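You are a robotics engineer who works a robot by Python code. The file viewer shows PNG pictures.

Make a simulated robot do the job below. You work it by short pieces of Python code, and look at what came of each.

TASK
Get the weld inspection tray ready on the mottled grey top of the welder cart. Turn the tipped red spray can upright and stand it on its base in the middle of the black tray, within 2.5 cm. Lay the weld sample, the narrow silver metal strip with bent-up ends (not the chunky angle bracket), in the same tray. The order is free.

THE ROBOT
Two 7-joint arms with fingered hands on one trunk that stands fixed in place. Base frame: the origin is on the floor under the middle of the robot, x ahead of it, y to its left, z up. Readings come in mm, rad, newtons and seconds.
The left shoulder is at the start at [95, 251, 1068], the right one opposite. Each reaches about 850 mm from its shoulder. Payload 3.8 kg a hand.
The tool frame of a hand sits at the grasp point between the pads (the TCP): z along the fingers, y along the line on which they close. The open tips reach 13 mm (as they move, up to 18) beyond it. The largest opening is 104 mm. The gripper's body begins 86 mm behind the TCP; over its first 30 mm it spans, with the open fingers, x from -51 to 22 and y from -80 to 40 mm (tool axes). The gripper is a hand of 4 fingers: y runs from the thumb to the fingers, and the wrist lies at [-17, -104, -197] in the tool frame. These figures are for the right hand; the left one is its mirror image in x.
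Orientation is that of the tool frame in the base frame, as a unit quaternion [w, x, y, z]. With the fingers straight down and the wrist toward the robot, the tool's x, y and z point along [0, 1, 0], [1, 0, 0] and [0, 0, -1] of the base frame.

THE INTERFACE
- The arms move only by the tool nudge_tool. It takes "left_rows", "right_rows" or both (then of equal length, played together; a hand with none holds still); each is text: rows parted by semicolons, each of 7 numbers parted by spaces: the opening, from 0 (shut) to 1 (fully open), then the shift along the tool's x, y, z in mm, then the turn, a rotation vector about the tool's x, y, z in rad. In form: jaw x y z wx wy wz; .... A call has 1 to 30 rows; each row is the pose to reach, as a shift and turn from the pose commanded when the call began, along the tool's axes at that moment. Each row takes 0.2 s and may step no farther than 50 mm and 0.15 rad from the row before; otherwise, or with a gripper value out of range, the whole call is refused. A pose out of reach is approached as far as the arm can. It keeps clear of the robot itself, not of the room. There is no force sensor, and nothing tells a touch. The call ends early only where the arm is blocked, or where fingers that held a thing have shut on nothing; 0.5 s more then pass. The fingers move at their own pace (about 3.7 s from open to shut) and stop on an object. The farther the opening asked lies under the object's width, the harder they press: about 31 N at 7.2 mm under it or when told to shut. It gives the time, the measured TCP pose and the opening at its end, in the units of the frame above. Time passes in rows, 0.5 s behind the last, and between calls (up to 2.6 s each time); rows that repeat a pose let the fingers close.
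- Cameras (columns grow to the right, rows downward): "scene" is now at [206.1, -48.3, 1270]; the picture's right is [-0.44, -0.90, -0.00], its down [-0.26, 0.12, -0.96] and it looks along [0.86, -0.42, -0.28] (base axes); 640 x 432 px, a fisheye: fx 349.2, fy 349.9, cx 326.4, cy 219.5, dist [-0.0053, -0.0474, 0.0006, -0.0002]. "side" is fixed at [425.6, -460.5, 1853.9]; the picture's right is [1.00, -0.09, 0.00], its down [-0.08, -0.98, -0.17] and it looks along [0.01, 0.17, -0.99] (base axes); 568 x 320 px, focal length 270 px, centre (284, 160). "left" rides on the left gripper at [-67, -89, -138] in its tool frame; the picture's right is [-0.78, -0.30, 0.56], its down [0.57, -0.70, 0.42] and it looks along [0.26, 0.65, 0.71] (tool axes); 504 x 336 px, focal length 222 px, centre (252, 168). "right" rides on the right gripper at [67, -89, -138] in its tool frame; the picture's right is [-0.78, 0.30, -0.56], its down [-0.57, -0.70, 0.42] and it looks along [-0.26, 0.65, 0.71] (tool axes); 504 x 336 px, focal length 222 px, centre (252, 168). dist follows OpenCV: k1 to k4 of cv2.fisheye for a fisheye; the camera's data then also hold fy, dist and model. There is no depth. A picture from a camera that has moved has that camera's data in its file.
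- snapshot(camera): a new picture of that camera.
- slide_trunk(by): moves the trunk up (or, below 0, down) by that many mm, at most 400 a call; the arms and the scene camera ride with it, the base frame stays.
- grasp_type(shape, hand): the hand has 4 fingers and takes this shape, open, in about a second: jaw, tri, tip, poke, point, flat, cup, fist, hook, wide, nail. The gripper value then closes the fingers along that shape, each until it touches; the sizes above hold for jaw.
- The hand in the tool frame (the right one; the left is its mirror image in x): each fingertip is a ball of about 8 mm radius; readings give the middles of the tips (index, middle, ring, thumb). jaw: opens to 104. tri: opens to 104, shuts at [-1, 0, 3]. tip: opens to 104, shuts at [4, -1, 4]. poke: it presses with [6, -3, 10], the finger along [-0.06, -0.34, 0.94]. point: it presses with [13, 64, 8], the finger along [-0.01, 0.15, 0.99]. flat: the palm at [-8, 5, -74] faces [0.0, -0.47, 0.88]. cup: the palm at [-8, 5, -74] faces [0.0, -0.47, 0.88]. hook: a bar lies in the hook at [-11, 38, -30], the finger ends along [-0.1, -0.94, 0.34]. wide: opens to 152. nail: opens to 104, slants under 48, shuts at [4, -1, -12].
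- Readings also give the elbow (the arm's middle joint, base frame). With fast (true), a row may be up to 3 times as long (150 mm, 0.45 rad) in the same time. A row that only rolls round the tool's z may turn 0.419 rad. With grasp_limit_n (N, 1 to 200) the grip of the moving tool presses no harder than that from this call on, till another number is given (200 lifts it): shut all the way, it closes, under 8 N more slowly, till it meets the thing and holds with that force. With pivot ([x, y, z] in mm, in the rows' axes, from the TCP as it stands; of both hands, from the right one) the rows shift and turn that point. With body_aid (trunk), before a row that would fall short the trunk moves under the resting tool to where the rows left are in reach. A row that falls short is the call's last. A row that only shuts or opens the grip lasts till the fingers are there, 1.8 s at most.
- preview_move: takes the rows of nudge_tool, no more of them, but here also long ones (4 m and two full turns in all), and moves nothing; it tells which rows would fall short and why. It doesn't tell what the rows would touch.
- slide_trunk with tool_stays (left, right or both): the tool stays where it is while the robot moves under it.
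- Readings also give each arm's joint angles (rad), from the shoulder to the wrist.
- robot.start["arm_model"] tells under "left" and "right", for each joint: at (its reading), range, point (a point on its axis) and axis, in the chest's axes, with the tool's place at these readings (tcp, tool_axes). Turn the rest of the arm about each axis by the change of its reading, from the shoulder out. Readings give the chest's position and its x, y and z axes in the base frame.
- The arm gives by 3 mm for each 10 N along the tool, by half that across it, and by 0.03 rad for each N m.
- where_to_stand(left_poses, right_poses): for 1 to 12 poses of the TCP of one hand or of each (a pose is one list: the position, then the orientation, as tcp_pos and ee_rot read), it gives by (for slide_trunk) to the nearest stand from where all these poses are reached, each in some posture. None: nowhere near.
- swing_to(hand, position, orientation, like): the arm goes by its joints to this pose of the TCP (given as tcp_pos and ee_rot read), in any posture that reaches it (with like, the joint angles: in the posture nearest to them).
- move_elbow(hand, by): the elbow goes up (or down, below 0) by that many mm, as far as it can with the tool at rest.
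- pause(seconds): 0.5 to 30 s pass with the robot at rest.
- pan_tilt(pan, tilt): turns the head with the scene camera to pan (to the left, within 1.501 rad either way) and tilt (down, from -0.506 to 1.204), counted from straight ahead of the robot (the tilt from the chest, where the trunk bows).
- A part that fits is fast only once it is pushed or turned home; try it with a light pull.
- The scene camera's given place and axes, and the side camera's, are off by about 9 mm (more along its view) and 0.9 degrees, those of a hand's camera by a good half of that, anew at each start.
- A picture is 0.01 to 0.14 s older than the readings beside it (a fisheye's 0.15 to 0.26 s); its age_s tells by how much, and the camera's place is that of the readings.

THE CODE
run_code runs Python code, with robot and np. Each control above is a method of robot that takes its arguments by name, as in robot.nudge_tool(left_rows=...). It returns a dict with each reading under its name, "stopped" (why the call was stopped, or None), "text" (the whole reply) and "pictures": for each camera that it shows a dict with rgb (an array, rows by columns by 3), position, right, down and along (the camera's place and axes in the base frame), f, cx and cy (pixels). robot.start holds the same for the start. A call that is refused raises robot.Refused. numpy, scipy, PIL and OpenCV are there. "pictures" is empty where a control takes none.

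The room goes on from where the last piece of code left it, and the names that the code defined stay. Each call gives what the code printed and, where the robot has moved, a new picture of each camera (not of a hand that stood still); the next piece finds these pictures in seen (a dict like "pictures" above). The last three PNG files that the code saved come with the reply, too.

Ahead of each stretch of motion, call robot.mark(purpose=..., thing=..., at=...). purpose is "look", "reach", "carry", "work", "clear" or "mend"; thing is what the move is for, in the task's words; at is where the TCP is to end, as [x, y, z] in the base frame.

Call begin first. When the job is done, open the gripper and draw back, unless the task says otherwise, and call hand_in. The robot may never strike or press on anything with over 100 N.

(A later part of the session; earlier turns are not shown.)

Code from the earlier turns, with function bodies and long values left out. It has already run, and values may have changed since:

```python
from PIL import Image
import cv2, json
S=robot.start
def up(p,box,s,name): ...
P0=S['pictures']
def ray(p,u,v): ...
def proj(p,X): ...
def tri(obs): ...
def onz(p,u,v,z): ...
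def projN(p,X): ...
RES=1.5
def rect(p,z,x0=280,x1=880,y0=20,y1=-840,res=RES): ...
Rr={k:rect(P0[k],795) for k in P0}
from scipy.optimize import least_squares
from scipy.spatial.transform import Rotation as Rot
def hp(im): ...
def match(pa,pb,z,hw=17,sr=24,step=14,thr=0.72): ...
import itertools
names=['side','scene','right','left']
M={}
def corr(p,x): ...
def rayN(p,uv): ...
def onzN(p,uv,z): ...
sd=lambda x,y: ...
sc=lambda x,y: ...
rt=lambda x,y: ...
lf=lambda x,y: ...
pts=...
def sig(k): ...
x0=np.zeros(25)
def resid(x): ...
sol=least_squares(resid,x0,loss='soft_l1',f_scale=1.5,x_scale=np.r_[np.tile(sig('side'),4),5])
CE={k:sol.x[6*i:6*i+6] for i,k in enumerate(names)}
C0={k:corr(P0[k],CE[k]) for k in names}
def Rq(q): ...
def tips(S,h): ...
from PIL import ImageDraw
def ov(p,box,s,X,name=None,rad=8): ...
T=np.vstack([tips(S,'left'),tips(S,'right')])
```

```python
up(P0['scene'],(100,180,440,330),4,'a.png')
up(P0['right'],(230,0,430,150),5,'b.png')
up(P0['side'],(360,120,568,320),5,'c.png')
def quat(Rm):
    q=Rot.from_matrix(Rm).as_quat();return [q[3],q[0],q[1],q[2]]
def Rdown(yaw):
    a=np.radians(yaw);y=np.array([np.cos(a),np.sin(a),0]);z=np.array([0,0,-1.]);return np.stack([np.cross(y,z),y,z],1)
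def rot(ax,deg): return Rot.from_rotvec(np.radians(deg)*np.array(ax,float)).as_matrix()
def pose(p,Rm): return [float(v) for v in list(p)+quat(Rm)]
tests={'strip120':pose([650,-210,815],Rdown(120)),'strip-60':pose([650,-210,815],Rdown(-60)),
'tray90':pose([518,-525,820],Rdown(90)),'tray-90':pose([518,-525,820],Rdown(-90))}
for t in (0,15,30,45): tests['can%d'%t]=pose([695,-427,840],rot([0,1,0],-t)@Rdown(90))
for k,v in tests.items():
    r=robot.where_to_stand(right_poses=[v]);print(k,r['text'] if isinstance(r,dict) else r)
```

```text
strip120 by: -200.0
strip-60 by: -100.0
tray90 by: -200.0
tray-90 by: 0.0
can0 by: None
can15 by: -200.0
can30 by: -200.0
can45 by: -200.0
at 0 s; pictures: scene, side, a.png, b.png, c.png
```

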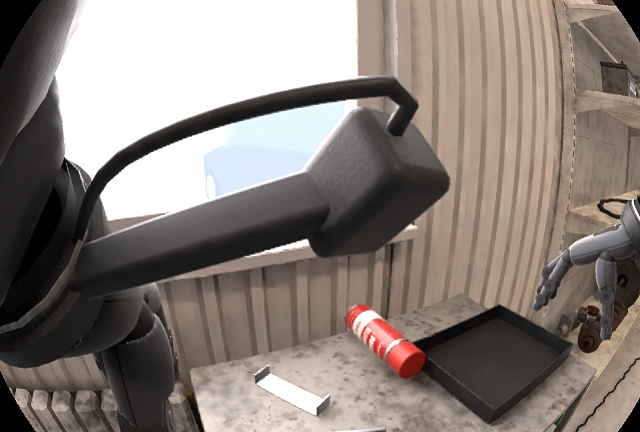

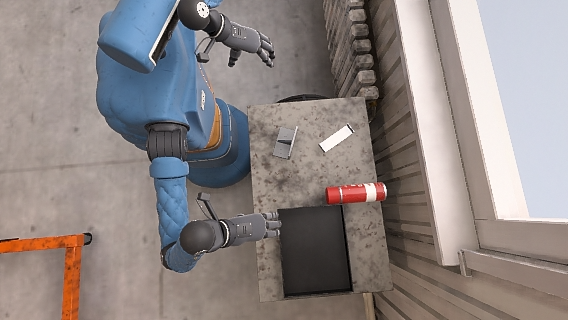

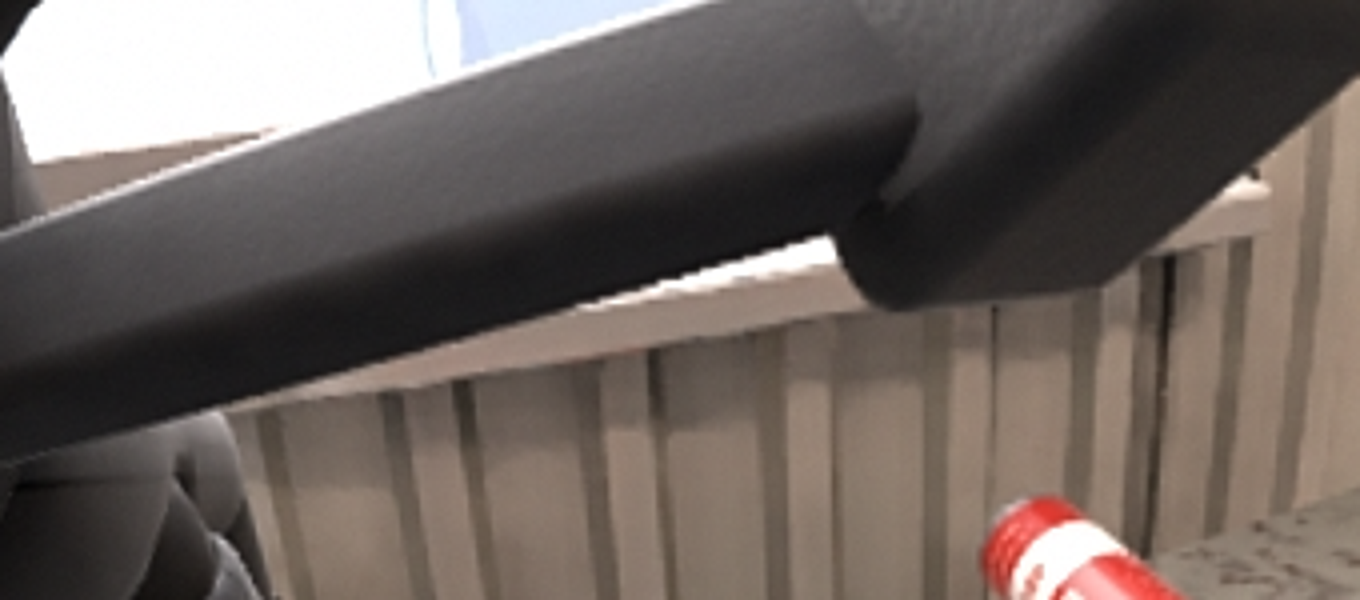

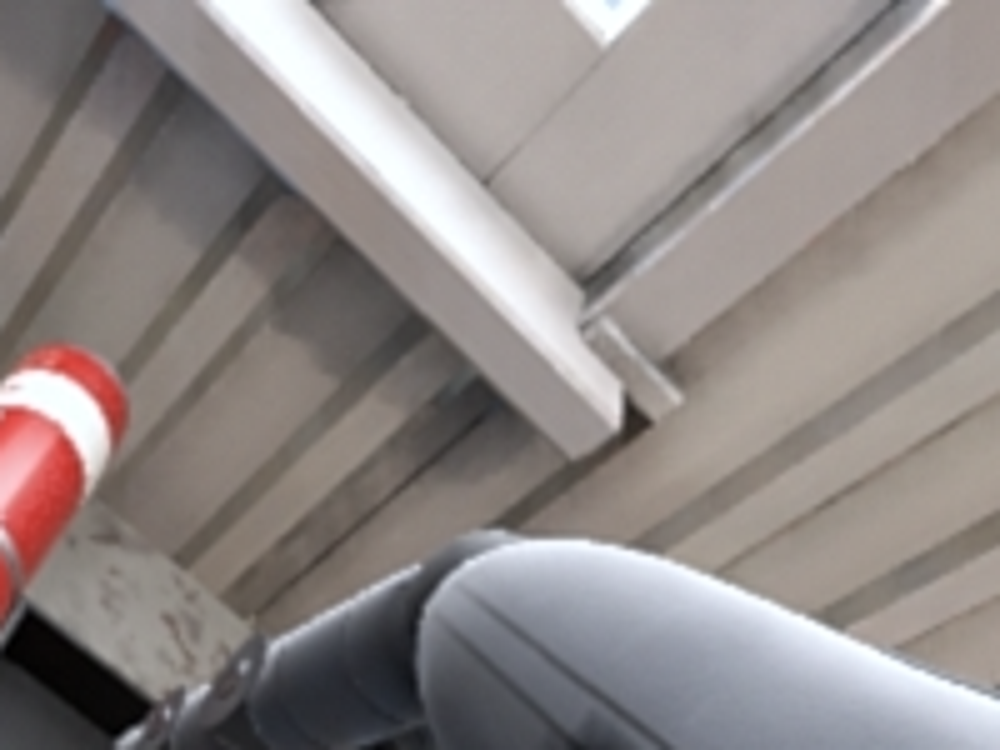

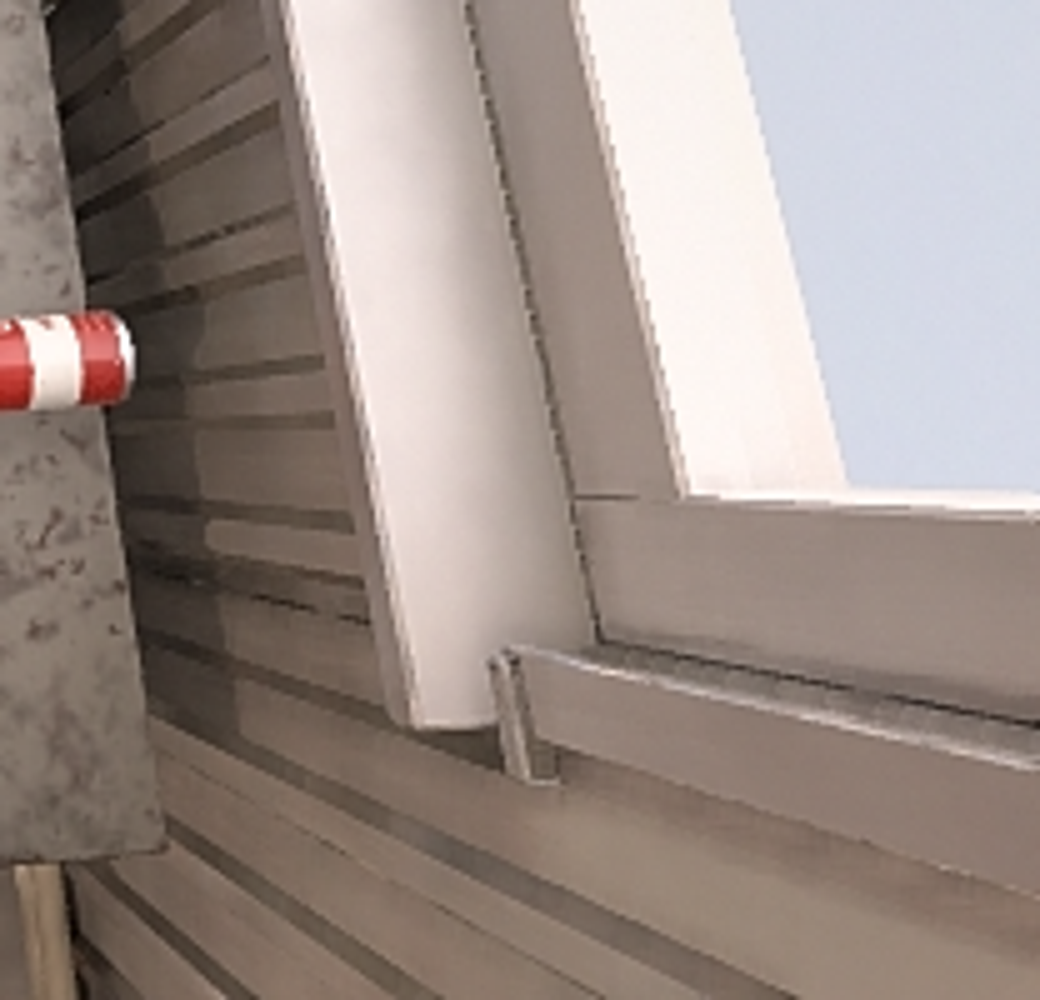

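```python
print('sill',tri([(C0['scene'],100+1268/4,180+195/4),(C0['right'],230+620/5,428/5),(C0['side'],360+412/5,120+728/5)]))
def redmask(p):
    a=p['rgb'].astype(int);return ((a[...,0]-a[...,1]>60)&(a[...,0]>1.7*a[...,1]))
def cyl(a,b,r,n=48):
    a=np.array(a,float);b=np.array(b,float);d=(b-a)/np.linalg.norm(b-a)
    u=np.cross(d,[0.1,1,0.13]);u/=np.linalg.norm(u);v=np.cross(d,u);t=np.linspace(0,2*np.pi,n,endpoint=False)
    c=r*(np.outer(np.cos(t),u)+np.outer(np.sin(t),v));return np.vstack([a+c,b+c])
X=cyl([586,-429,846],[800,-428,846],33)
ims=[ov(C0['side'],(315,170,400,220),8,X,rad=.3),ov(C0['scene'],(335,295,435,385),6,X,rad=.3),ov(C0['right'],(185,60,270,145),7,X,rad=.3),ov(C0['left'],(375,0,504,60),5,X,rad=.3)]
W=Image.new('RGB',(1300,1150));W.paste(ims[0],(0,0));W.paste(ims[1],(690,0));W.paste(ims[2],(0,550));W.paste(ims[3],(620,550));W.save('a.png')
up(P0['left'],(305,80,395,125),14,'b.png');up(P0['scene'],(245,360,340,420),13,'c.png')
```

```text
sill (array([ 883.263739  , -670.01009227,  998.95112523]), [array([ 0.9, -0.4]), array([-1., -0.]), array([ 0.5, -0. ])])
at 0 s; pictures: a.png, b.png, c.png
```

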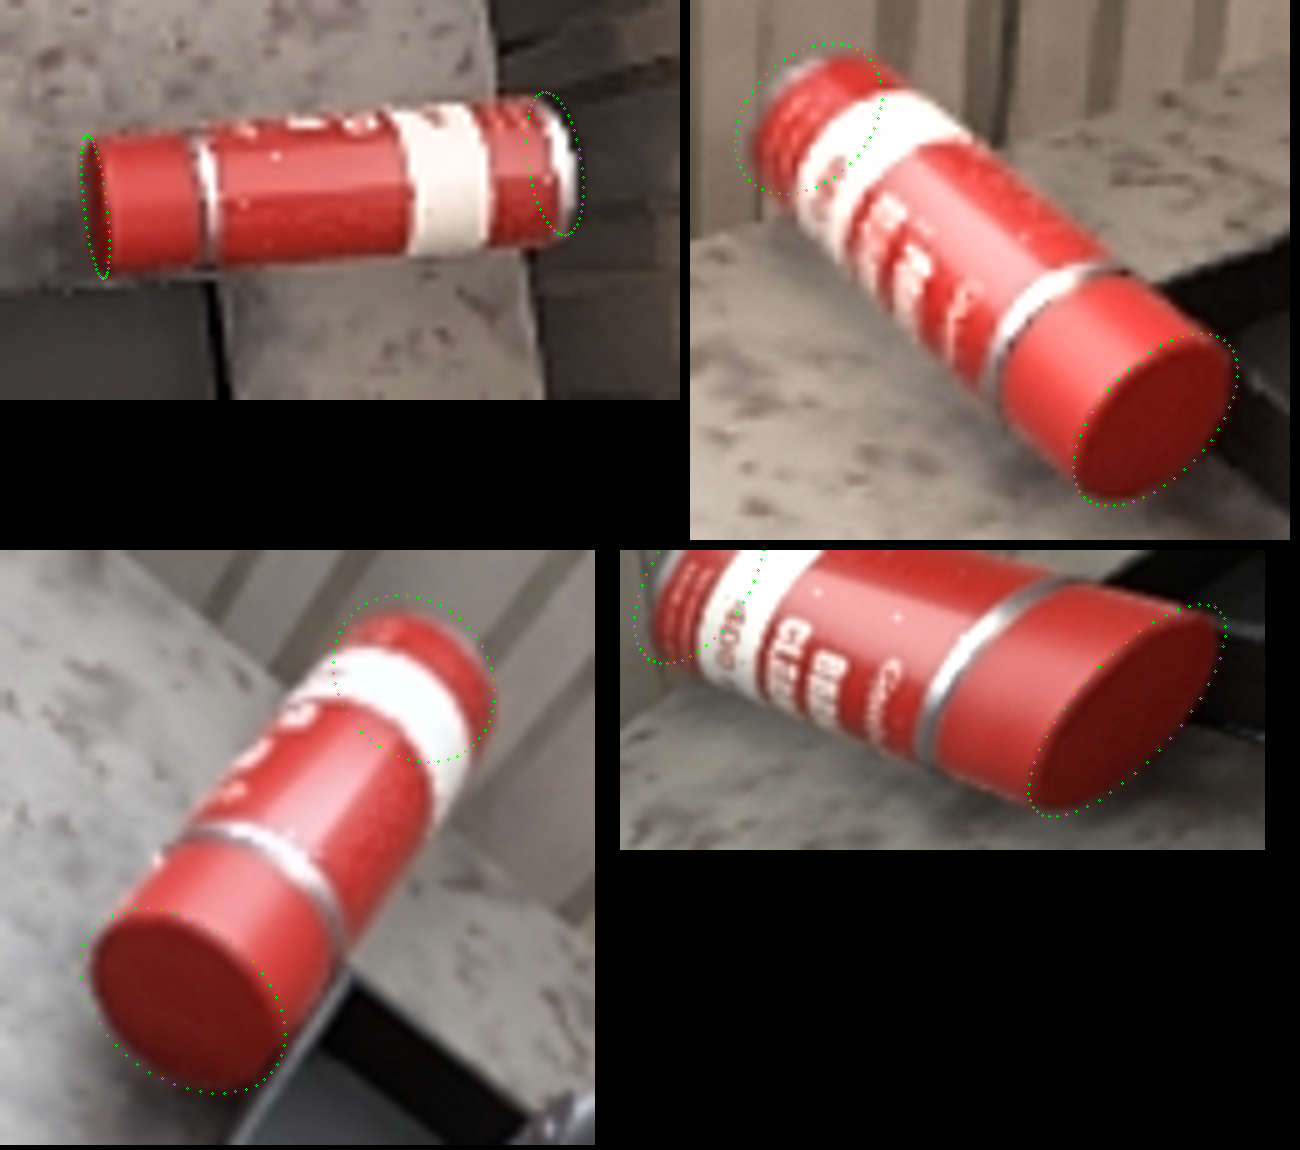

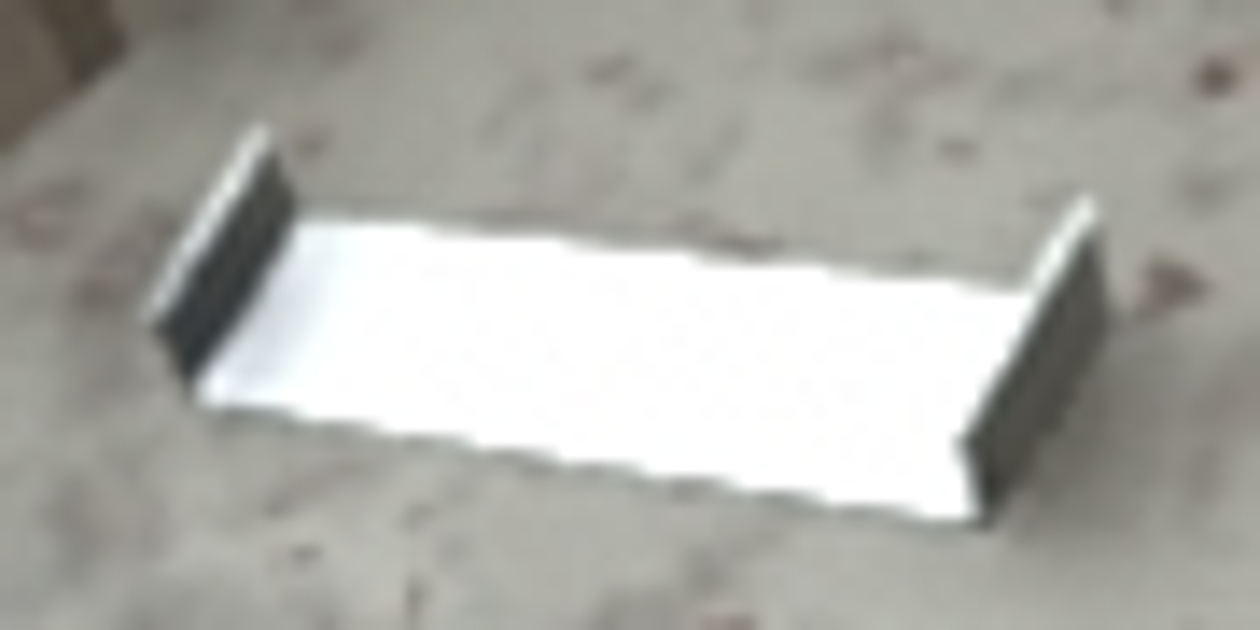

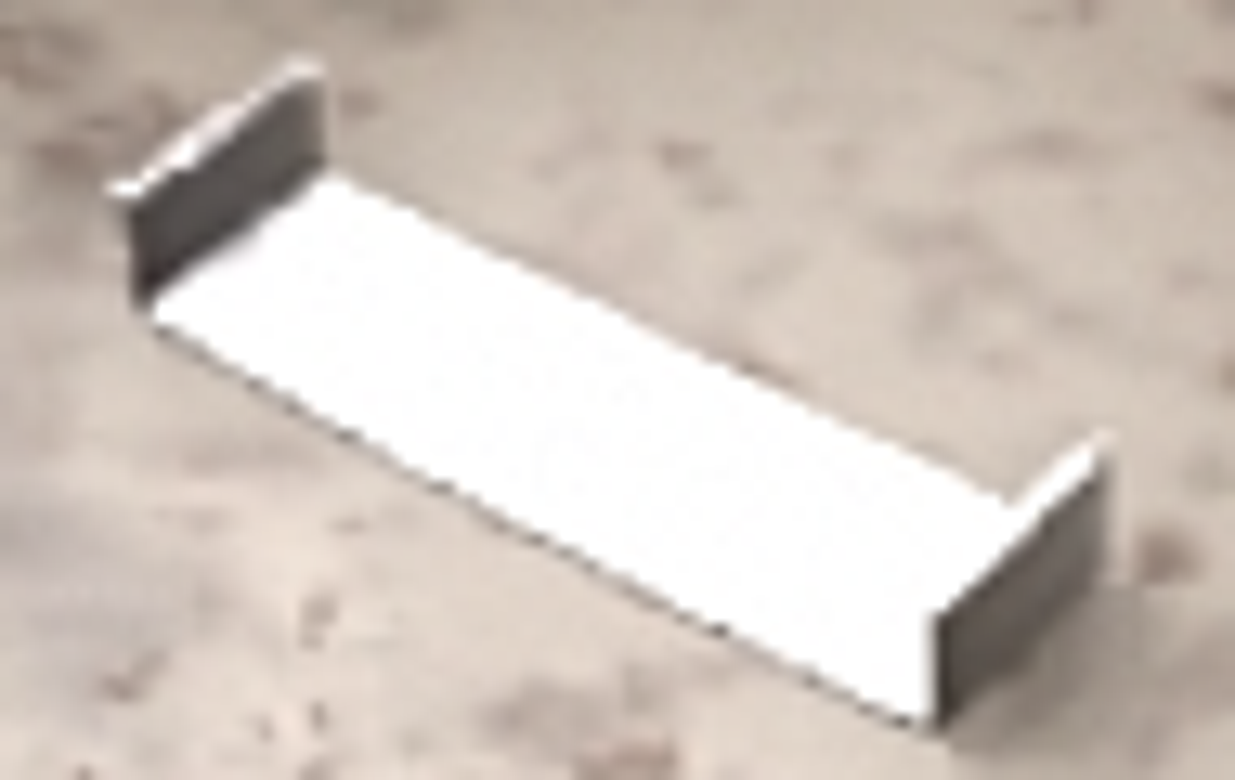

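```python
import time
AM=S['arm_model']
def fk(h,q,cp,ca):
    m=AM[h];Rm=np.eye(3);t=np.zeros(3);P=[]
    for i in range(7):
        p=np.array(m['point'][i]);a=np.array(m['axis'][i]);a/=np.linalg.norm(a)
        P.append(Rm@p+t)
        Ri=Rot.from_rotvec(a*(q[i]-m['at'][i])).as_matrix()
        t=Rm@(p-Ri@p)+t;Rm=Rm@Ri
    C=np.array(ca).T
    return C@(Rm@np.array(m['tcp'])+t)+cp, C@Rm@np.array(m['tool_axes']).T, np.array(P)@C.T+cp
cp0=np.array(S['chest position']);ca0=np.array(S['chest axes'])
print(fk('right',S['right_joint angles'],cp0,ca0))
for e in (0.035,0.3,0.6,0.9,1.2,1.5,2,2.5):
    q=list(S['right_joint angles']);q[3]=e;P=fk('right',q,cp0,ca0)[2];print(e,np.linalg.norm(P[5]-P[1]))
def rel(p0,R0,p,Rm): return np.r_[R0.T@(np.array(p,float)-p0),Rot.from_matrix(R0.T@Rm).as_rotvec()]
def rowtxt(p0,R0,L): return '; '.join('%.3f '%j+' '.join('%.4f'%v for v in rel(p0,R0,p,Rm)) for j,p,Rm in L)
pr=np.array(S['right_tcp_pos']);Rr0=Rq(S['right_ee_rot'])
for nm,L in {'s-60':[(1,[650,-210,950],Rdown(-60)),(1,[650,-210,815],Rdown(-60))],'s120':[(1,[650,-210,950],Rdown(120)),(1,[650,-210,815],Rdown(120))],'can45':[(1,[650,-427,950],rot([0,1,0],-45)@Rdown(90)),(1,[695,-427,840],rot([0,1,0],-45)@Rdown(90))]}.items():
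    t=time.time();r=robot.preview_move(right_rows=rowtxt(pr,Rr0,L));print(nm,{k:v for k,v in r.items() if k!='pictures'},time.time()-t)
```

```text
(array([ 338.42640966, -488.29558107, 1054.05350805]), array([[-0.00119567,  1.00004312,  0.00212233],
       [ 1.00000277,  0.00105728, -0.00270711],
       [-0.0028019 ,  0.00212158, -1.00004646]]), array([[  95.6278    , -181.40283   , 1066.45849   ],
       [  95.62055856, -250.403     , 1066.44599819],
       [  89.46069895, -342.58499114, 1037.84743452],
       [  90.19074055, -566.16062823,  995.27786292],
       [ 140.84215028, -565.5978402 , 1081.16824941],
       [ 233.63616246, -504.67028339, 1250.34671855],
       [ 266.81706806, -504.72579656, 1206.48661017]]))
0.035 620.8524923682045
0.3 621.8159299546772
0.6 609.7804741515495
0.9 584.0750016702922
1.2 545.2792951099148
1.5 494.27011095938207
2 385.37335960943915
2.5 252.8027752104104
s-60 {'stopped': None, 'text': 'right hand would fall short: row 1, 2 (row 1: joint 2 at its end (1 is at the shoulder); short by 40.0 mm and 0.105 rad; another posture of the arm reaches the last pose; with body_aid the robot looks for a place from which the rows are in reach)\nright fingertips at the last pose, as now bent (base frame): [[688.0, -255.0, 814.0], [669.0, -267.0, 813.0], [648.0, -278.0, 817.0], [618.0, -158.0, 815.0]]', 'right hand would fall short': 'row 1, 2 (row 1: joint 2 at its end (1 is at the shoulder); short by 40.0 mm and 0.105 rad; another posture of the arm reaches the last pose; with body_aid the robot looks for a place from which the rows are in reach)', 'right fingertips at the last pose, as now bent (base frame)': [[688.0, -255.0, 814.0], [669.0, -267.0, 813.0], [648.0, -278.0, 817.0], [618.0, -158.0, 815.0]]} 0.49085187911987305
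s120 {'stopped': None, 'text': 'right hand would fall short: row 1, 2 (row 1: joint 2 at its end (1 is at the shoulder); short by 46.0 mm and 0.227 rad; another posture of the arm reaches the last pose; with body_aid the robot looks for a place from which the rows are in reach)\nright fingertips at the last pose, as now bent (base frame): [[609.0, -165.0, 813.0], [628.0, -152.0, 812.0], [649.0, -141.0, 816.0], [679.0, -262.0, 816.0]]', 'right hand would fall short': 'row 1, 2 (row 1: joint 2 at its end (1 is at the shoulder); short by 46.0 mm and 0.227 rad; another posture of the arm reaches the last pose; with body_aid the robot looks for a place from which the rows are in reach)', 'right fingertips at the last pose, as now bent (base frame)': [[609.0, -165.0, 813.0], [628.0, -152.0, 812.0], [649.0, -141.0, 816.0], [679.0, -262.0, 816.0]]} 0.514087438583374
can45 {'stopped': None, 'text': 'right hand would fall short: row 2 (row 2: joint 1, 5 at its end (1 is at the shoulder); short by 5.0 mm and 0.0 rad; another posture of the arm reaches the last pose; with body_aid the robot looks for a place from which the rows are in reach)\nright fingertips at the last pose, as now bent (base frame): [[687.0, -368.0, 831.0], [704.0, -367.0, 847.0], [718.0, -367.0, 867.0], [694.0, -487.0, 842.0]]', 'right hand would fall short': 'row 2 (row 2: joint 1, 5 at its end (1 is at the shoulder); short by 5.0 mm and 0.0 rad; another posture of the arm reaches the last pose; with body_aid the robot looks for a place from which the rows are in reach)', 'right fingertips at the last pose, as now bent (base frame)': [[687.0, -368.0, 831.0], [704.0, -367.0, 847.0], [718.0, -367.0, 867.0], [694.0, -487.0, 842.0]]} 0.5666019916534424
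at 0 s; pictures: scene, side
```

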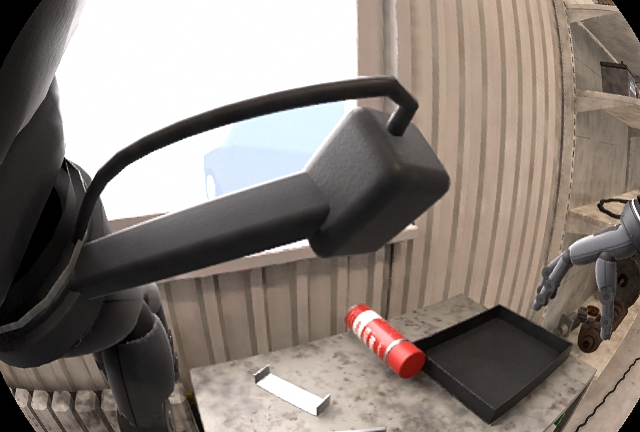

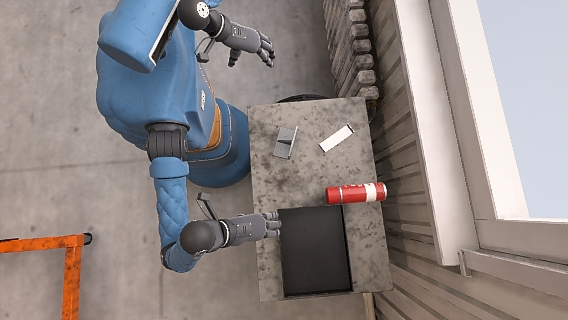

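```python
lo=np.array(AM['right']['range'])[:,0];hi=np.array(AM['right']['range'])[:,1]
def swivel(P):
    s,e,w=P[1],P[3],P[5];d=(w-s)/np.linalg.norm(w-s)
    dn=np.array([0,0,-1.]);dn-=d*(d@dn);dn/=np.linalg.norm(dn);out=np.cross(dn,d)
    v=e-s;return np.arctan2(v@out,v@dn)
def ik(p,Rm,q0,cp,ca,sw=None,h='right'):
    def f(q):
        x,Rx,P=fk(h,q,cp,ca)
        r=[(x-p),200*Rot.from_matrix(Rm.T@Rx).as_rotvec(),.3*(q-q0)]
        if sw is not None: r.append([20*((swivel(P)-np.radians(sw)+np.pi)%(2*np.pi)-np.pi)])
        return np.concatenate(r)
    s=least_squares(f,np.clip(q0,lo+1e-3,hi-1e-3),bounds=(lo,hi),max_nfev=60)
    return s.x,np.linalg.norm(s.fun[:6])
q0=np.array(S['right_joint angles']);print('sw now',np.degrees(swivel(fk('right',q0,cp0,ca0)[2])))
def Rcan(t,yaw=90): return rot([0,1,0],-t)@Rdown(yaw)
def Rup(t,psi): return rot([0,0,1],psi-180)@rot([0,1,0],90)@Rcan(t)
print(Rup(30,45).round(2))
KP={'s-60':([650,-210,815],Rdown(-60)),'s120':([650,-210,815],Rdown(120)),'t-90':([518,-525,820],Rdown(-90)),'t90':([518,-525,820],Rdown(90)),'can30':([695,-428,840],Rcan(30)),'can20':([695,-428,840],Rcan(20)),'up30':([518,-613,920],Rup(30,60))}
for k,(p,Rm) in KP.items():
    for sw in (30,60,90):
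        q,e=ik(np.array(p,float),Rm,np.array([1.2,.5,.8,1.2,1.5,-1.2,.3]),cp0,ca0,sw);P=fk('right',q,cp0,ca0)[2]
        print(k,sw,q.round(2),round(e,1),'elbow',P[3].round(),'wrist',P[5].round(),round(np.linalg.norm(P[5]-P[1])))
```

```text
sw now 36.82534071312
[[ 0.35  0.71  0.61]
 [ 0.35 -0.71  0.61]
 [ 0.87 -0.   -0.5 ]]
s-60 30 [ 1.   -0.01 -0.37  1.44 -0.41 -2.01  1.13] 1.7 elbow [ 346. -235.  862.] wrist [ 583. -128. 1010.] 506
s-60 60 [ 1.02  0.03 -0.42  1.44 -0.35 -2.01  1.17] 5.5 elbow [ 349. -247.  865.] wrist [ 583. -129. 1008.] 506
s-60 90 [ 1.68  0.44 -1.6   1.44  0.92 -1.78  2.01] 0.0 elbow [ 398. -361. 1037.] wrist [ 583. -128. 1011.] 506
s120 30 [ 1.6   0.09 -0.26  0.19  0.84 -1.9  -2.03] 1.5 elbow [ 417. -272. 1038.] wrist [ 715. -292. 1012.] 623
s120 60 [ 1.61  0.12 -0.58  0.19  1.16 -1.87 -2.02] 1.5 elbow [ 417. -272. 1038.] wrist [ 715. -292. 1012.] 623
s120 90 [ 1.62  0.13 -0.8   0.19  1.38 -1.85 -2.01] 1.5 elbow [ 417. -272. 1038.] wrist [ 715. -292. 1012.] 623
t-90 30 [ 0.94  1.09 -0.63  1.76  0.61 -2.01  1.81] 3.1 elbow [ 225. -528.  961.] wrist [ 499. -423. 1016.] 442
t-90 60 [ 0.98  1.1  -0.69  1.75  0.63 -2.01  1.83] 0.8 elbow [ 226. -529.  966.] wrist [ 501. -421. 1016.] 443
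t-90 90 [ 1.54  1.23 -1.44  1.75  0.91 -1.82  2.04] 0.0 elbow [ 230. -544. 1039.] wrist [ 501. -421. 1016.] 443
t90 30 [ 1.08  0.91 -0.24  0.92  1.44 -2.01 -1.71] 0.8 elbow [ 270. -501.  959.] wrist [ 534. -629. 1016.] 582
t90 60 [ 1.18  1.03 -0.6   0.92  1.71 -1.87 -1.72] 0.0 elbow [ 259. -518.  985.] wrist [ 535. -629. 1016.] 582
t90 90 [ 1.58  1.15 -1.43  0.92  2.16 -1.65 -1.8 ] 0.0 elbow [ 253. -532. 1040.] wrist [ 535. -629. 1016.] 582
can30 30 [ 1.23  0.64 -0.23  0.85  1.31 -1.56 -1.91] 0.0 elbow [ 335. -438.  955.] wrist [ 611. -532. 1019.] 590
can30 60 [ 1.36  0.82 -0.8   0.85  1.78 -1.34 -1.9 ] 0.0 elbow [ 320. -472.  992.] wrist [ 611. -532. 1019.] 590
can30 90 [ 1.65  0.9  -1.51  0.85  2.29 -1.15 -2.01] 0.0 elbow [ 317. -485. 1041.] wrist [ 611. -532. 1019.] 590
can20 30 [ 1.48  0.57 -0.38  0.46  1.25 -1.64 -1.97] 0.0 elbow [ 369. -414. 1012.] wrist [ 644. -532. 1030.] 617
can20 60 [ 1.56  0.66 -0.94  0.46  1.76 -1.51 -1.96] 0.0 elbow [ 363. -428. 1027.] wrist [ 644. -532. 1030.] 617
can20 90 [ 1.7   0.69 -1.53  0.46  2.27 -1.4  -2.01] 0.0 elbow [ 362. -434. 1048.] wrist [ 644. -532. 1030.] 617
up30 30 [ 0.34  0.92  0.72  1.31  1.55 -1.35  0.31] 0.0 elbow [ 143. -519.  892.] wrist [ 338. -715. 1004.] 528
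up30 60 [-0.03  1.16  0.62  1.31  1.99 -1.03  0.24] 0.0 elbow [  93. -553.  952.] wrist [ 338. -715. 1004.] 528
up30 90 [-0.78  1.39  0.92  1.31  2.56 -0.78 -0.03] 0.0 elbow [  78. -572. 1033.] wrist [ 338. -715. 1004.] 528
at 0 s; pictures: none, as the robot has not moved
```

```python
Rs=Rdown(-60.2)
ps=np.array([650.6,-210.4,812.])
pre=ps+[0,0,125]-4*Rs[:,0]
for sw in (80,95):
  q1,e=ik(pre,Rs,np.array([1.68,.44,-1.6,1.44,.92,-1.78,2.01]),cp0,ca0,sw);print(q1.round(2),e)
for s in np.linspace(0,1,9):
    x,Rx,P=fk('right',q0+(q1-q0)*s,cp0,ca0);print(x.round(),'z',Rx[:,2].round(2),'elbow',P[3].round(),'wrist',P[5].round(),'cam',(x+Rx@[67,-89,-138]).round())
```

```text
[ 1.8   0.44 -1.4   1.45  0.94 -2.01  1.86] 0.16427290103584427
[ 1.95  0.45 -1.63  1.45  1.13 -1.88  1.94] 0.00013681316427754494
[ 338. -488. 1054.] z [ 0. -0. -1.] elbow [  90. -566.  995.] wrist [ 234. -505. 1250.] cam [ 249. -421. 1192.]
[ 377. -474. 1011.] z [-0.07  0.27 -0.96] elbow [ 118. -555.  960.] wrist [ 286. -530. 1206.] cam [ 309. -436. 1170.]
[ 424. -437.  973.] z [-0.15  0.48 -0.87] elbow [ 160. -539.  934.] wrist [ 351. -526. 1164.] cam [ 381. -429. 1145.]
[ 474. -381.  946.] z [-0.24  0.59 -0.77] elbow [ 211. -517.  924.] wrist [ 422. -488. 1134.] cam [ 456. -392. 1122.]
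[ 516. -313.  928.] z [-0.32  0.61 -0.72] elbow [ 266. -490.  931.] wrist [ 487. -421. 1121.] cam [ 523. -326. 1105.]
[ 550. -248.  917.] z [-0.36  0.56 -0.75] elbow [ 317. -460.  958.] wrist [ 534. -336. 1121.] cam [ 574. -244. 1092.]
[ 577. -202.  909.] z [-0.33  0.44 -0.83] elbow [ 358. -428. 1000.] wrist [ 561. -248. 1126.] cam [ 607. -168. 1080.]
[ 608. -188.  910.] z [-0.21  0.26 -0.94] elbow [ 385. -395. 1055.] wrist [ 573. -175. 1130.] cam [ 633. -116. 1070.]
[ 647. -212.  937.] z [ 0.  0. -1.] elbow [ 395. -364. 1118.] wrist [ 581. -130. 1133.] cam [ 661. -102. 1075.]
at 0 s; pictures: none, as the robot has not moved
```

```python
def show(r):
    print({k:r[k] for k in ['stopped','time_s','right_tcp_pos','right_ee_rot','right_finger_gap','right_fingertips','right_joint angles','right_elbow','chest position'] if k in r})
robot.mark(purpose='reach',thing='weld sample',at=[648,-212,815])
r=robot.grasp_type(shape='nail',hand='right');show(r)
pre=ps+[0,0,185]-4*Rs[:,0]
q1,e=ik(pre,Rs,q1,cp0,ca0,100);print(q1.round(2),e)
r=robot.swing_to(hand='right',position=[float(v) for v in pre],orientation=[float(v) for v in quat(Rs)],like=[float(v) for v in q1]);show(r)
cmd=[pre.copy(),Rs.copy(),1.0]
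H=[]
def snap(cams=('right','scene','side')):
    out={}
    for c in cams:
        s=robot.snapshot(camera=c);out[c]=s['pictures'][c]
    return out
H.append((r,snap()))
Image.fromarray(H[-1][1]['right']['rgb']).save('a.png')
```

```text
{'stopped': None, 'time_s': 0.9, 'right_tcp_pos': [341.0, -491.0, 1053.5], 'right_ee_rot': [-0.001, 0.707, 0.707, 0.0], 'right_finger_gap': 98.1, 'right_fingertips': [[12.2, 57.5, 2.6], [-10.8, -3.1, -41.5], [-29.9, -6.8, -51.1], [0.0, -60.3, 1.5]], 'right_joint angles': [-0.009, 1.265, 1.232, 2.166, 1.599, -1.972, 0.332], 'right_elbow': [92.3, -567.4, 995.3], 'chest position': [79.5, -1.4, 1069.4]}
[ 2.1   0.42 -1.69  1.38  1.25 -1.89  1.88] 0.0001164673594586467
{'stopped': None, 'time_s': 7.5, 'right_tcp_pos': [646.7, -212.2, 996.2], 'right_ee_rot': [-0.002, 0.967, 0.256, -0.003], 'right_finger_gap': 98.0, 'right_fingertips': [[12.2, 57.5, 2.6], [-10.9, -3.4, -44.7], [-29.9, -6.8, -54.2], [0.0, -60.3, 1.5]], 'right_joint angles': [2.101, 0.428, -1.669, 1.4, 1.246, -1.909, 1.887], 'right_elbow': [388.5, -357.2, 1162.4], 'chest position': [80.4, -0.1, 1068.6]}
at 7 s; pictures: scene, right, side, a.png
```

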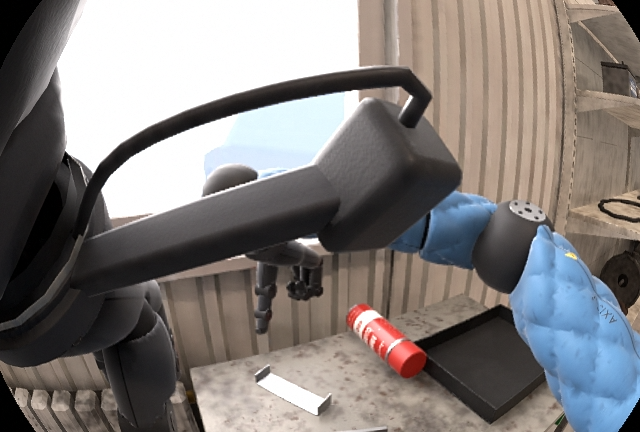

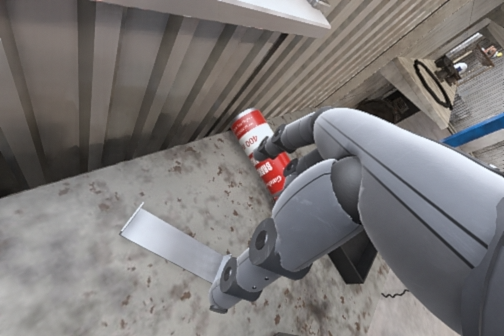

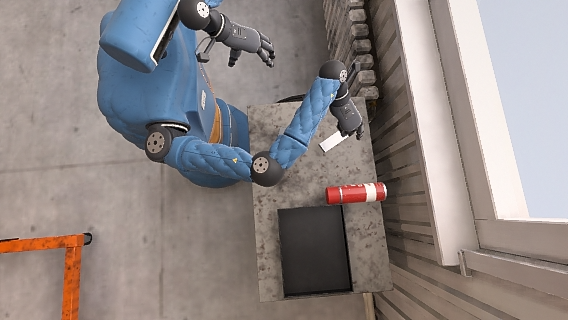

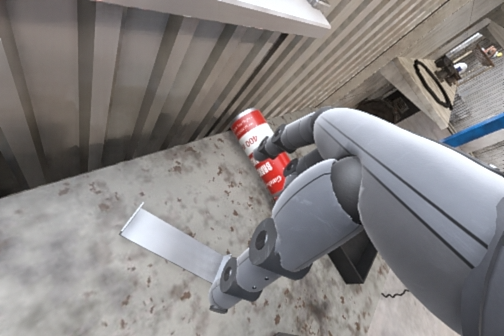

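```python
V={k:(k,P0[k]) for k in names}
V['r1']=('right',H[0][1]['right'])
zt=sol.x[24]
def addview(n,others):
    pb=corr(V[n][1],CE[V[n][0]])
    for a in others:
        pa=corr(V[a][1],CE[V[a][0]])
        m=match(pa,pb,zt,sr=12)
        if m:
            d=np.array([t[2][2:4] for t in m]);med=np.median(d,0);m=[t for t in m if np.linalg.norm(np.array(t[2][2:4])-med)<5]
            print(a,n,len(m),med*RES)
        M[a,n]=m
addview('r1',names)
def resid(x):
    E={k:x[6*i:6*i+6] for i,k in enumerate(names)}
    C={n:corr(p,E[k]) for n,(k,p) in V.items()};z=x[24];r=[]
    for (a,b),m in M.items():
        if not m: continue
        ua=np.array([t[0] for t in m]);ub=np.array([t[1] for t in m])
        Y=onzN(C[b],ub,z)
        r.append(((projN(C[a],Y)-ua)/(.8 if a=='side' else 1.3)).ravel())
    for k,o in pts.items():
        X,_=tri([(C[c],u,v) for c,u,v in o])
        for c,u,v in o: r.append((projN(C[c],X)-[u,v])/.6)
    for i,k in enumerate(names): r.append(x[6*i:6*i+6]/sig(k))
    return np.concatenate(r)
def solve():
    global sol,CE,C0,zt
    sol=least_squares(resid,sol.x,loss='soft_l1',f_scale=1.5,x_scale=np.r_[np.tile(sig('side'),4),5])
    print(sol.x[:24].reshape(4,6).round(4),sol.x[24],np.std(sol.fun),np.sqrt(np.linalg.inv(sol.jac.T@sol.jac)[24,24]))
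    CE={k:sol.x[6*i:6*i+6] for i,k in enumerate(names)};zt=sol.x[24]
    C0={n:corr(p,CE[k]) for n,(k,p) in V.items()}
    for k,o in pts.items():
        X,e=tri([(C0[c],u,v) for c,u,v in o]);print(k,X.round(1))
solve()
Image.fromarray(np.hstack([rect(C0[k],zt+3,550,750,-110,-310,.5)[0] for k in ['side','right','left','r1']])).save('a.png')
```

```text
side r1 31 [-1.57790463 -0.55884956]
scene r1 27 [-1.23710532 -0.6394992 ]
right r1 31 [-1.7550477  -0.69411206]
left r1 27 [-1.44296571 -0.71111774]
[[-2.6738  0.0014  6.6268  0.0071  0.0017  0.0005]
 [ 7.6009 -3.6604  6.6641  0.0113  0.0082 -0.0016]
 [ 0.2849  0.4787  0.1651 -0.0049 -0.008  -0.0015]
 [-3.6441  1.2368  3.4339  0.005  -0.0075 -0.0056]] 813.209686627304 0.8364239473635465 3.09112261218117
tray top near-left [ 401.4 -461.1  852.3]
tray top far-left [ 634.6 -464.6  856.8]
tray top far-right [ 636.4 -760.2  853.8]
tray top near-right [ 400.1 -761.8  851.2]
tray bot near-left [ 399.6 -462.1  814.2]
cart far-left [791.5 -40.3 809.4]
cart near-left [310.8 -37.7 805.2]
cart far-right [ 790.9 -780.7  813.7]
cart near-right [ 310.9 -778.7  813.7]
strip top far L [ 702.2 -156.5  838.2]
strip top far R [ 721.2 -191.6  838.4]
strip top near L [ 579.1 -228.4  840.1]
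strip top near R [ 598.9 -261.4  839. ]
br top L [ 498.9 -164.7  884.3]
br top R [ 459.4 -274.6  883.5]
br foot R [ 398.9 -252.9  819.8]
cap centre [ 585.5 -427.4  848.5]
at 7 s; pictures: a.png
```

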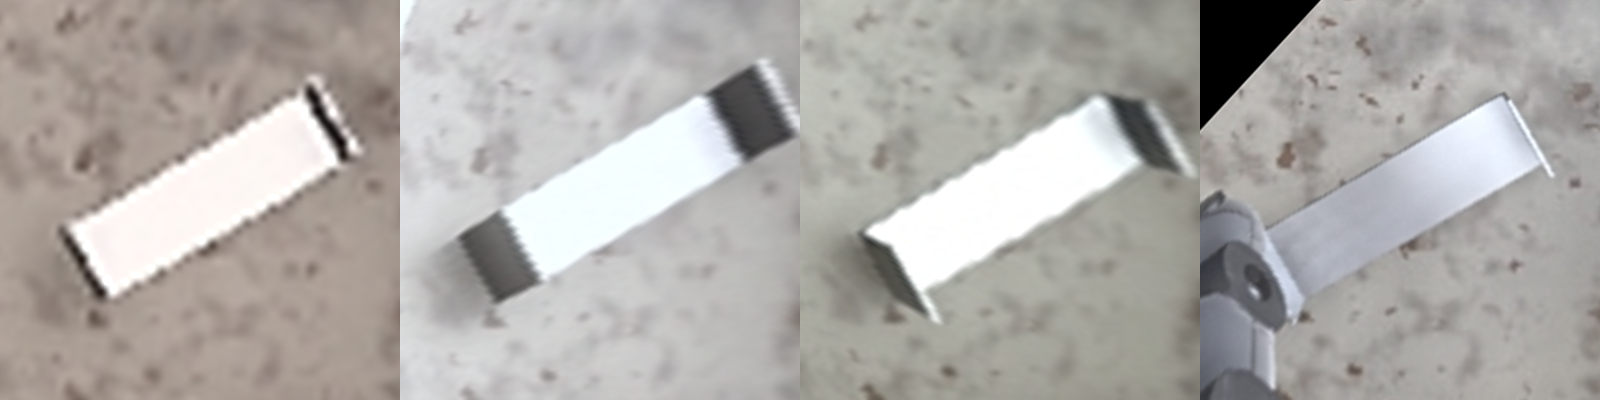

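```python
def seg(a,b,n=None,ds=30,da=.13,ease=True):
    ja,pa,Ra=a;jb,pb,Rb=b;pa=np.array(pa,float);pb=np.array(pb,float)
    w=Rot.from_matrix(Ra.T@Rb).as_rotvec()
    if n is None: n=int(max(np.ceil(np.linalg.norm(pb-pa)/ds),np.ceil(np.linalg.norm(w)/da),1))
    out=[]
    for i in range(1,n+1):
        s=i/n
        if ease: s=.6*s+.4*(3*s*s-2*s**3)
        out.append((ja+(jb-ja)*s,pa+(pb-pa)*s,Ra@Rot.from_rotvec(w*s).as_matrix()))
    return out
def cur(): return (cmd[2],cmd[0].copy(),cmd[1].copy())
def prev(L):
    r=robot.preview_move(right_rows=rowtxt(cmd[0],cmd[1],L));print(r['text']);return 'right hand would fall short' not in r
def go(L,**kw):
    global last
    r=robot.nudge_tool(right_rows=rowtxt(cmd[0],cmd[1],L),**kw);last=r;show(r)
    cmd[:]=[np.array(L[-1][1],float),L[-1][2].copy(),L[-1][0]]
    print('err',(np.array(r['right_tcp_pos'])-cmd[0]).round(1),Rot.from_matrix(Rq(r['right_ee_rot'])@cmd[1].T).as_rotvec().round(3))
    if r['stopped'] or 'short' in r['text']: print(r['text'])
    return r
ps=np.array([650.3,-209.5,813.2])
tgt=ps+[0,0,38]-4*Rs[:,0]
L=[(.49,p,Rm) for j,p,Rm in seg(cur(),(.49,tgt,Rs),10)]
if prev(L+[(.49,tgt-[0,0,40],Rs)]):
    r=go(L);H.append((r,snap(('right','scene','side','left'))))
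    up(H[-1][1]['right'],(120,90,360,336),4,'a.png');up(H[-1][1]['scene'],(220,290,380,432),7,'b.png');up(H[-1][1]['left'],(280,10,420,140),7,'c.png')
```

```text
every row is in reach
right fingertips at the last pose, as now bent (base frame): [[686.0, -256.0, 808.0], [636.0, -214.0, 856.0], [617.0, -220.0, 865.0], [617.0, -159.0, 810.0]]
{'stopped': None, 'time_s': 9.9, 'right_tcp_pos': [647.1, -211.3, 849.5], 'right_ee_rot': [-0.002, 0.967, 0.256, -0.003], 'right_finger_gap': 50.8, 'right_fingertips': [[9.6, 32.1, -8.6], [-11.0, -2.5, -46.4], [-29.9, -6.8, -54.2], [0.0, -34.3, -11.8]], 'right_joint angles': [1.918, 0.438, -1.843, 1.489, 1.161, -1.698, 2.089], 'right_elbow': [397.3, -360.4, 1105.4], 'chest position': [79.5, 0.6, 1070.7]}
err [ 0.3  0.2 -1.7] [ 0.002  0.007 -0.003]
at 10 s; pictures: scene, right, side, a.png, b.png, c.png
```

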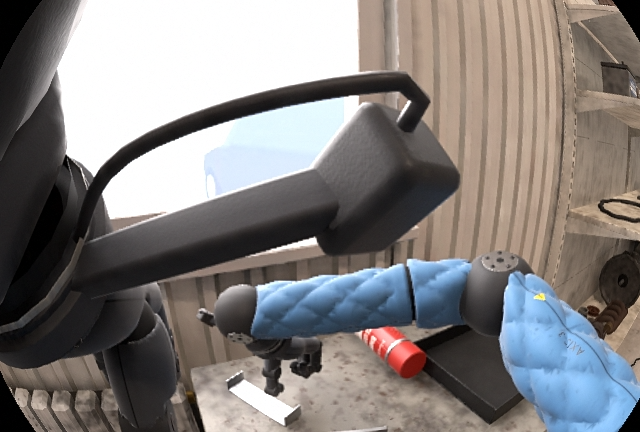

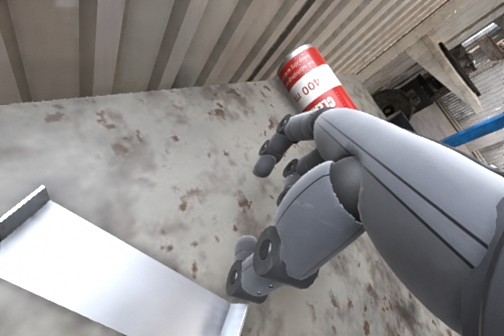

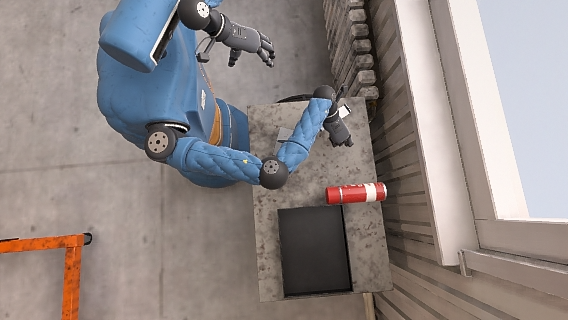

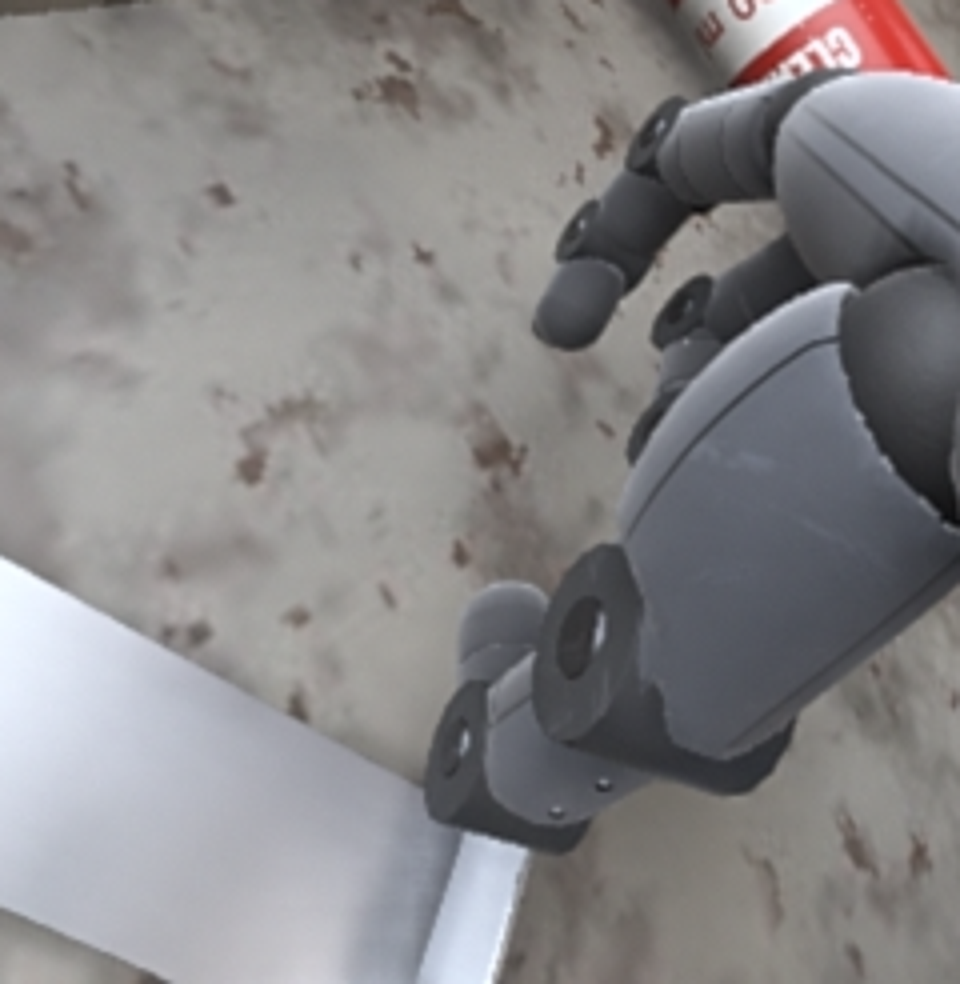

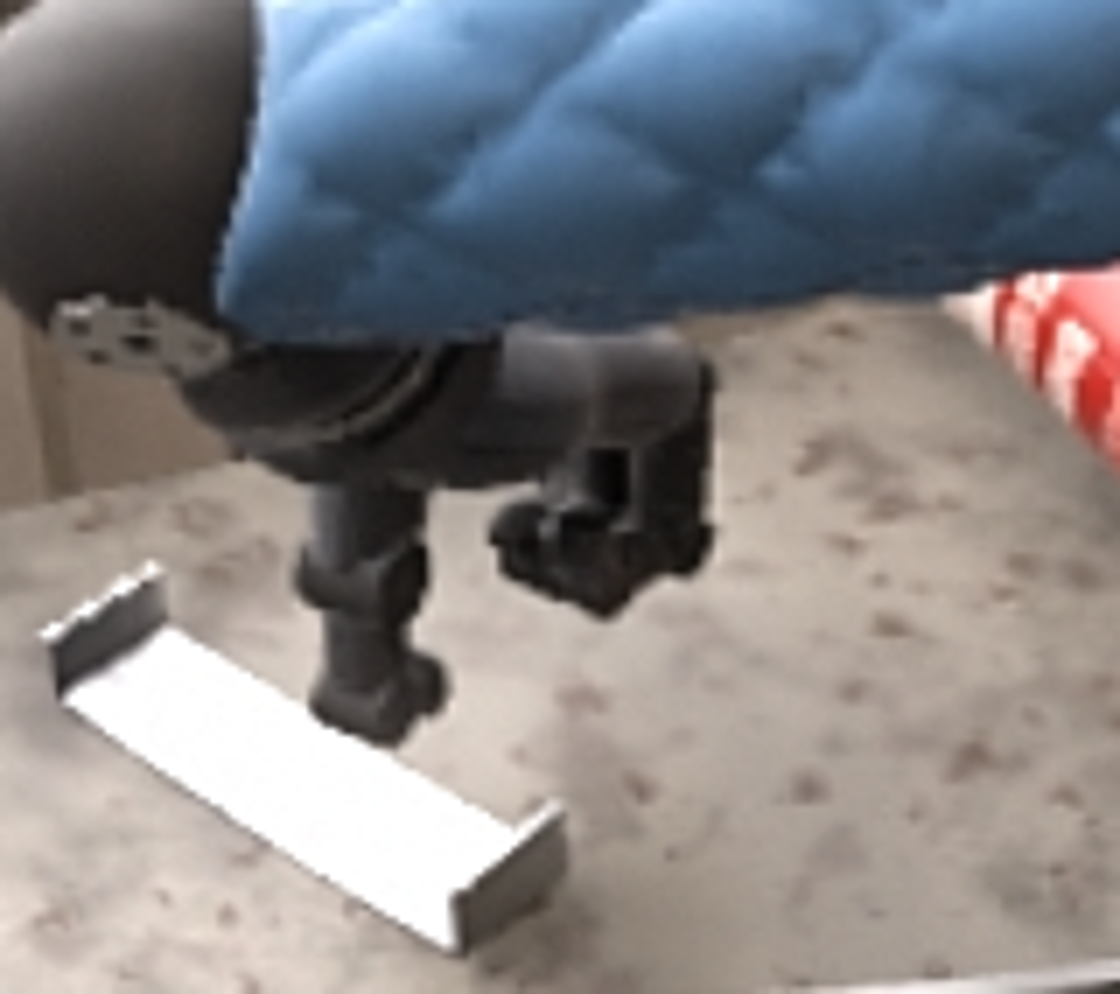

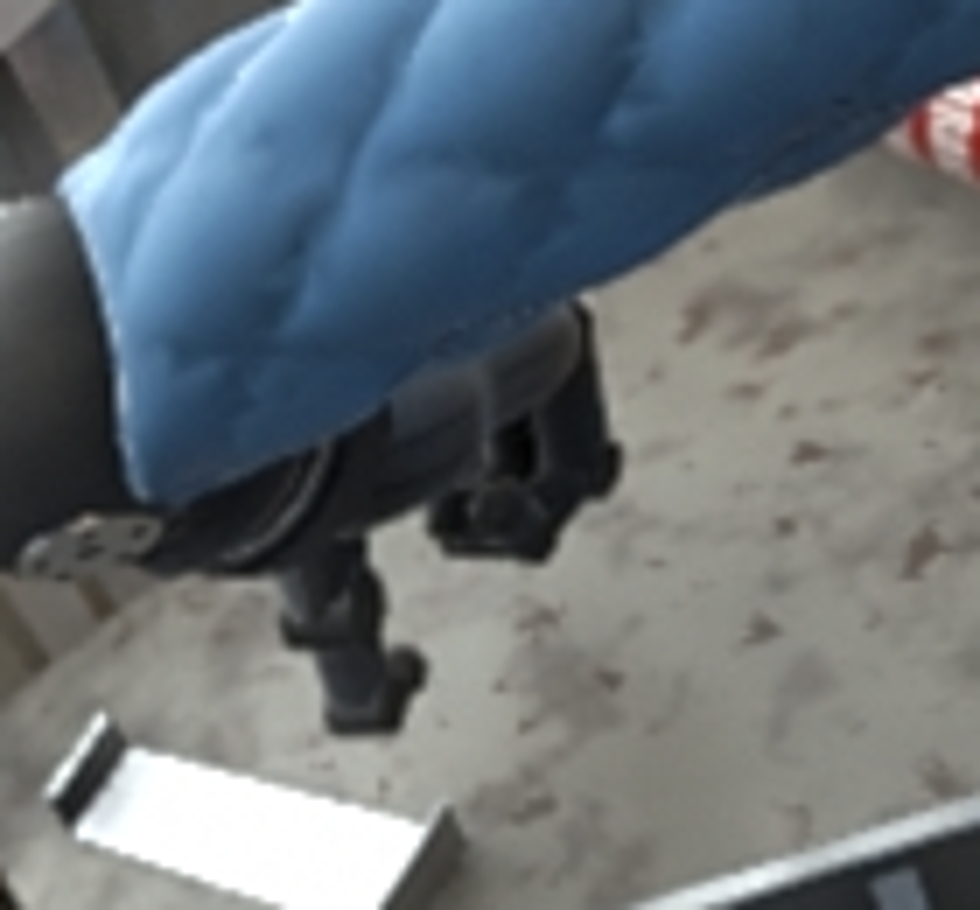

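```python
V['r2']=('right',H[-1][1]['right'])
Pn={k:corr(p,CE[k]) for k,p in H[-1][1].items()}
Pn2={k:corr(p,CE[k]) for k,p in snap(('right','scene','side','left')).items()}
A=np.hstack([rect(p,zt,500,820,-30,-480,.8)[0] for p in [C0['r1'],Pn['right'],Pn2['right']]])
B=np.hstack([rect(p,zt,500,820,-30,-480,.8)[0] for p in [Pn2['side'],Pn2['scene'],Pn2['left']]])
Image.fromarray(np.vstack([A,B])).save('a.png')
up(Pn2['right'],(0,160,280,336),5,'b.png');up(Pn2['left'],(270,90,370,170),10,'c.png')
```

```text
at 10 s; pictures: a.png, b.png, c.png
```

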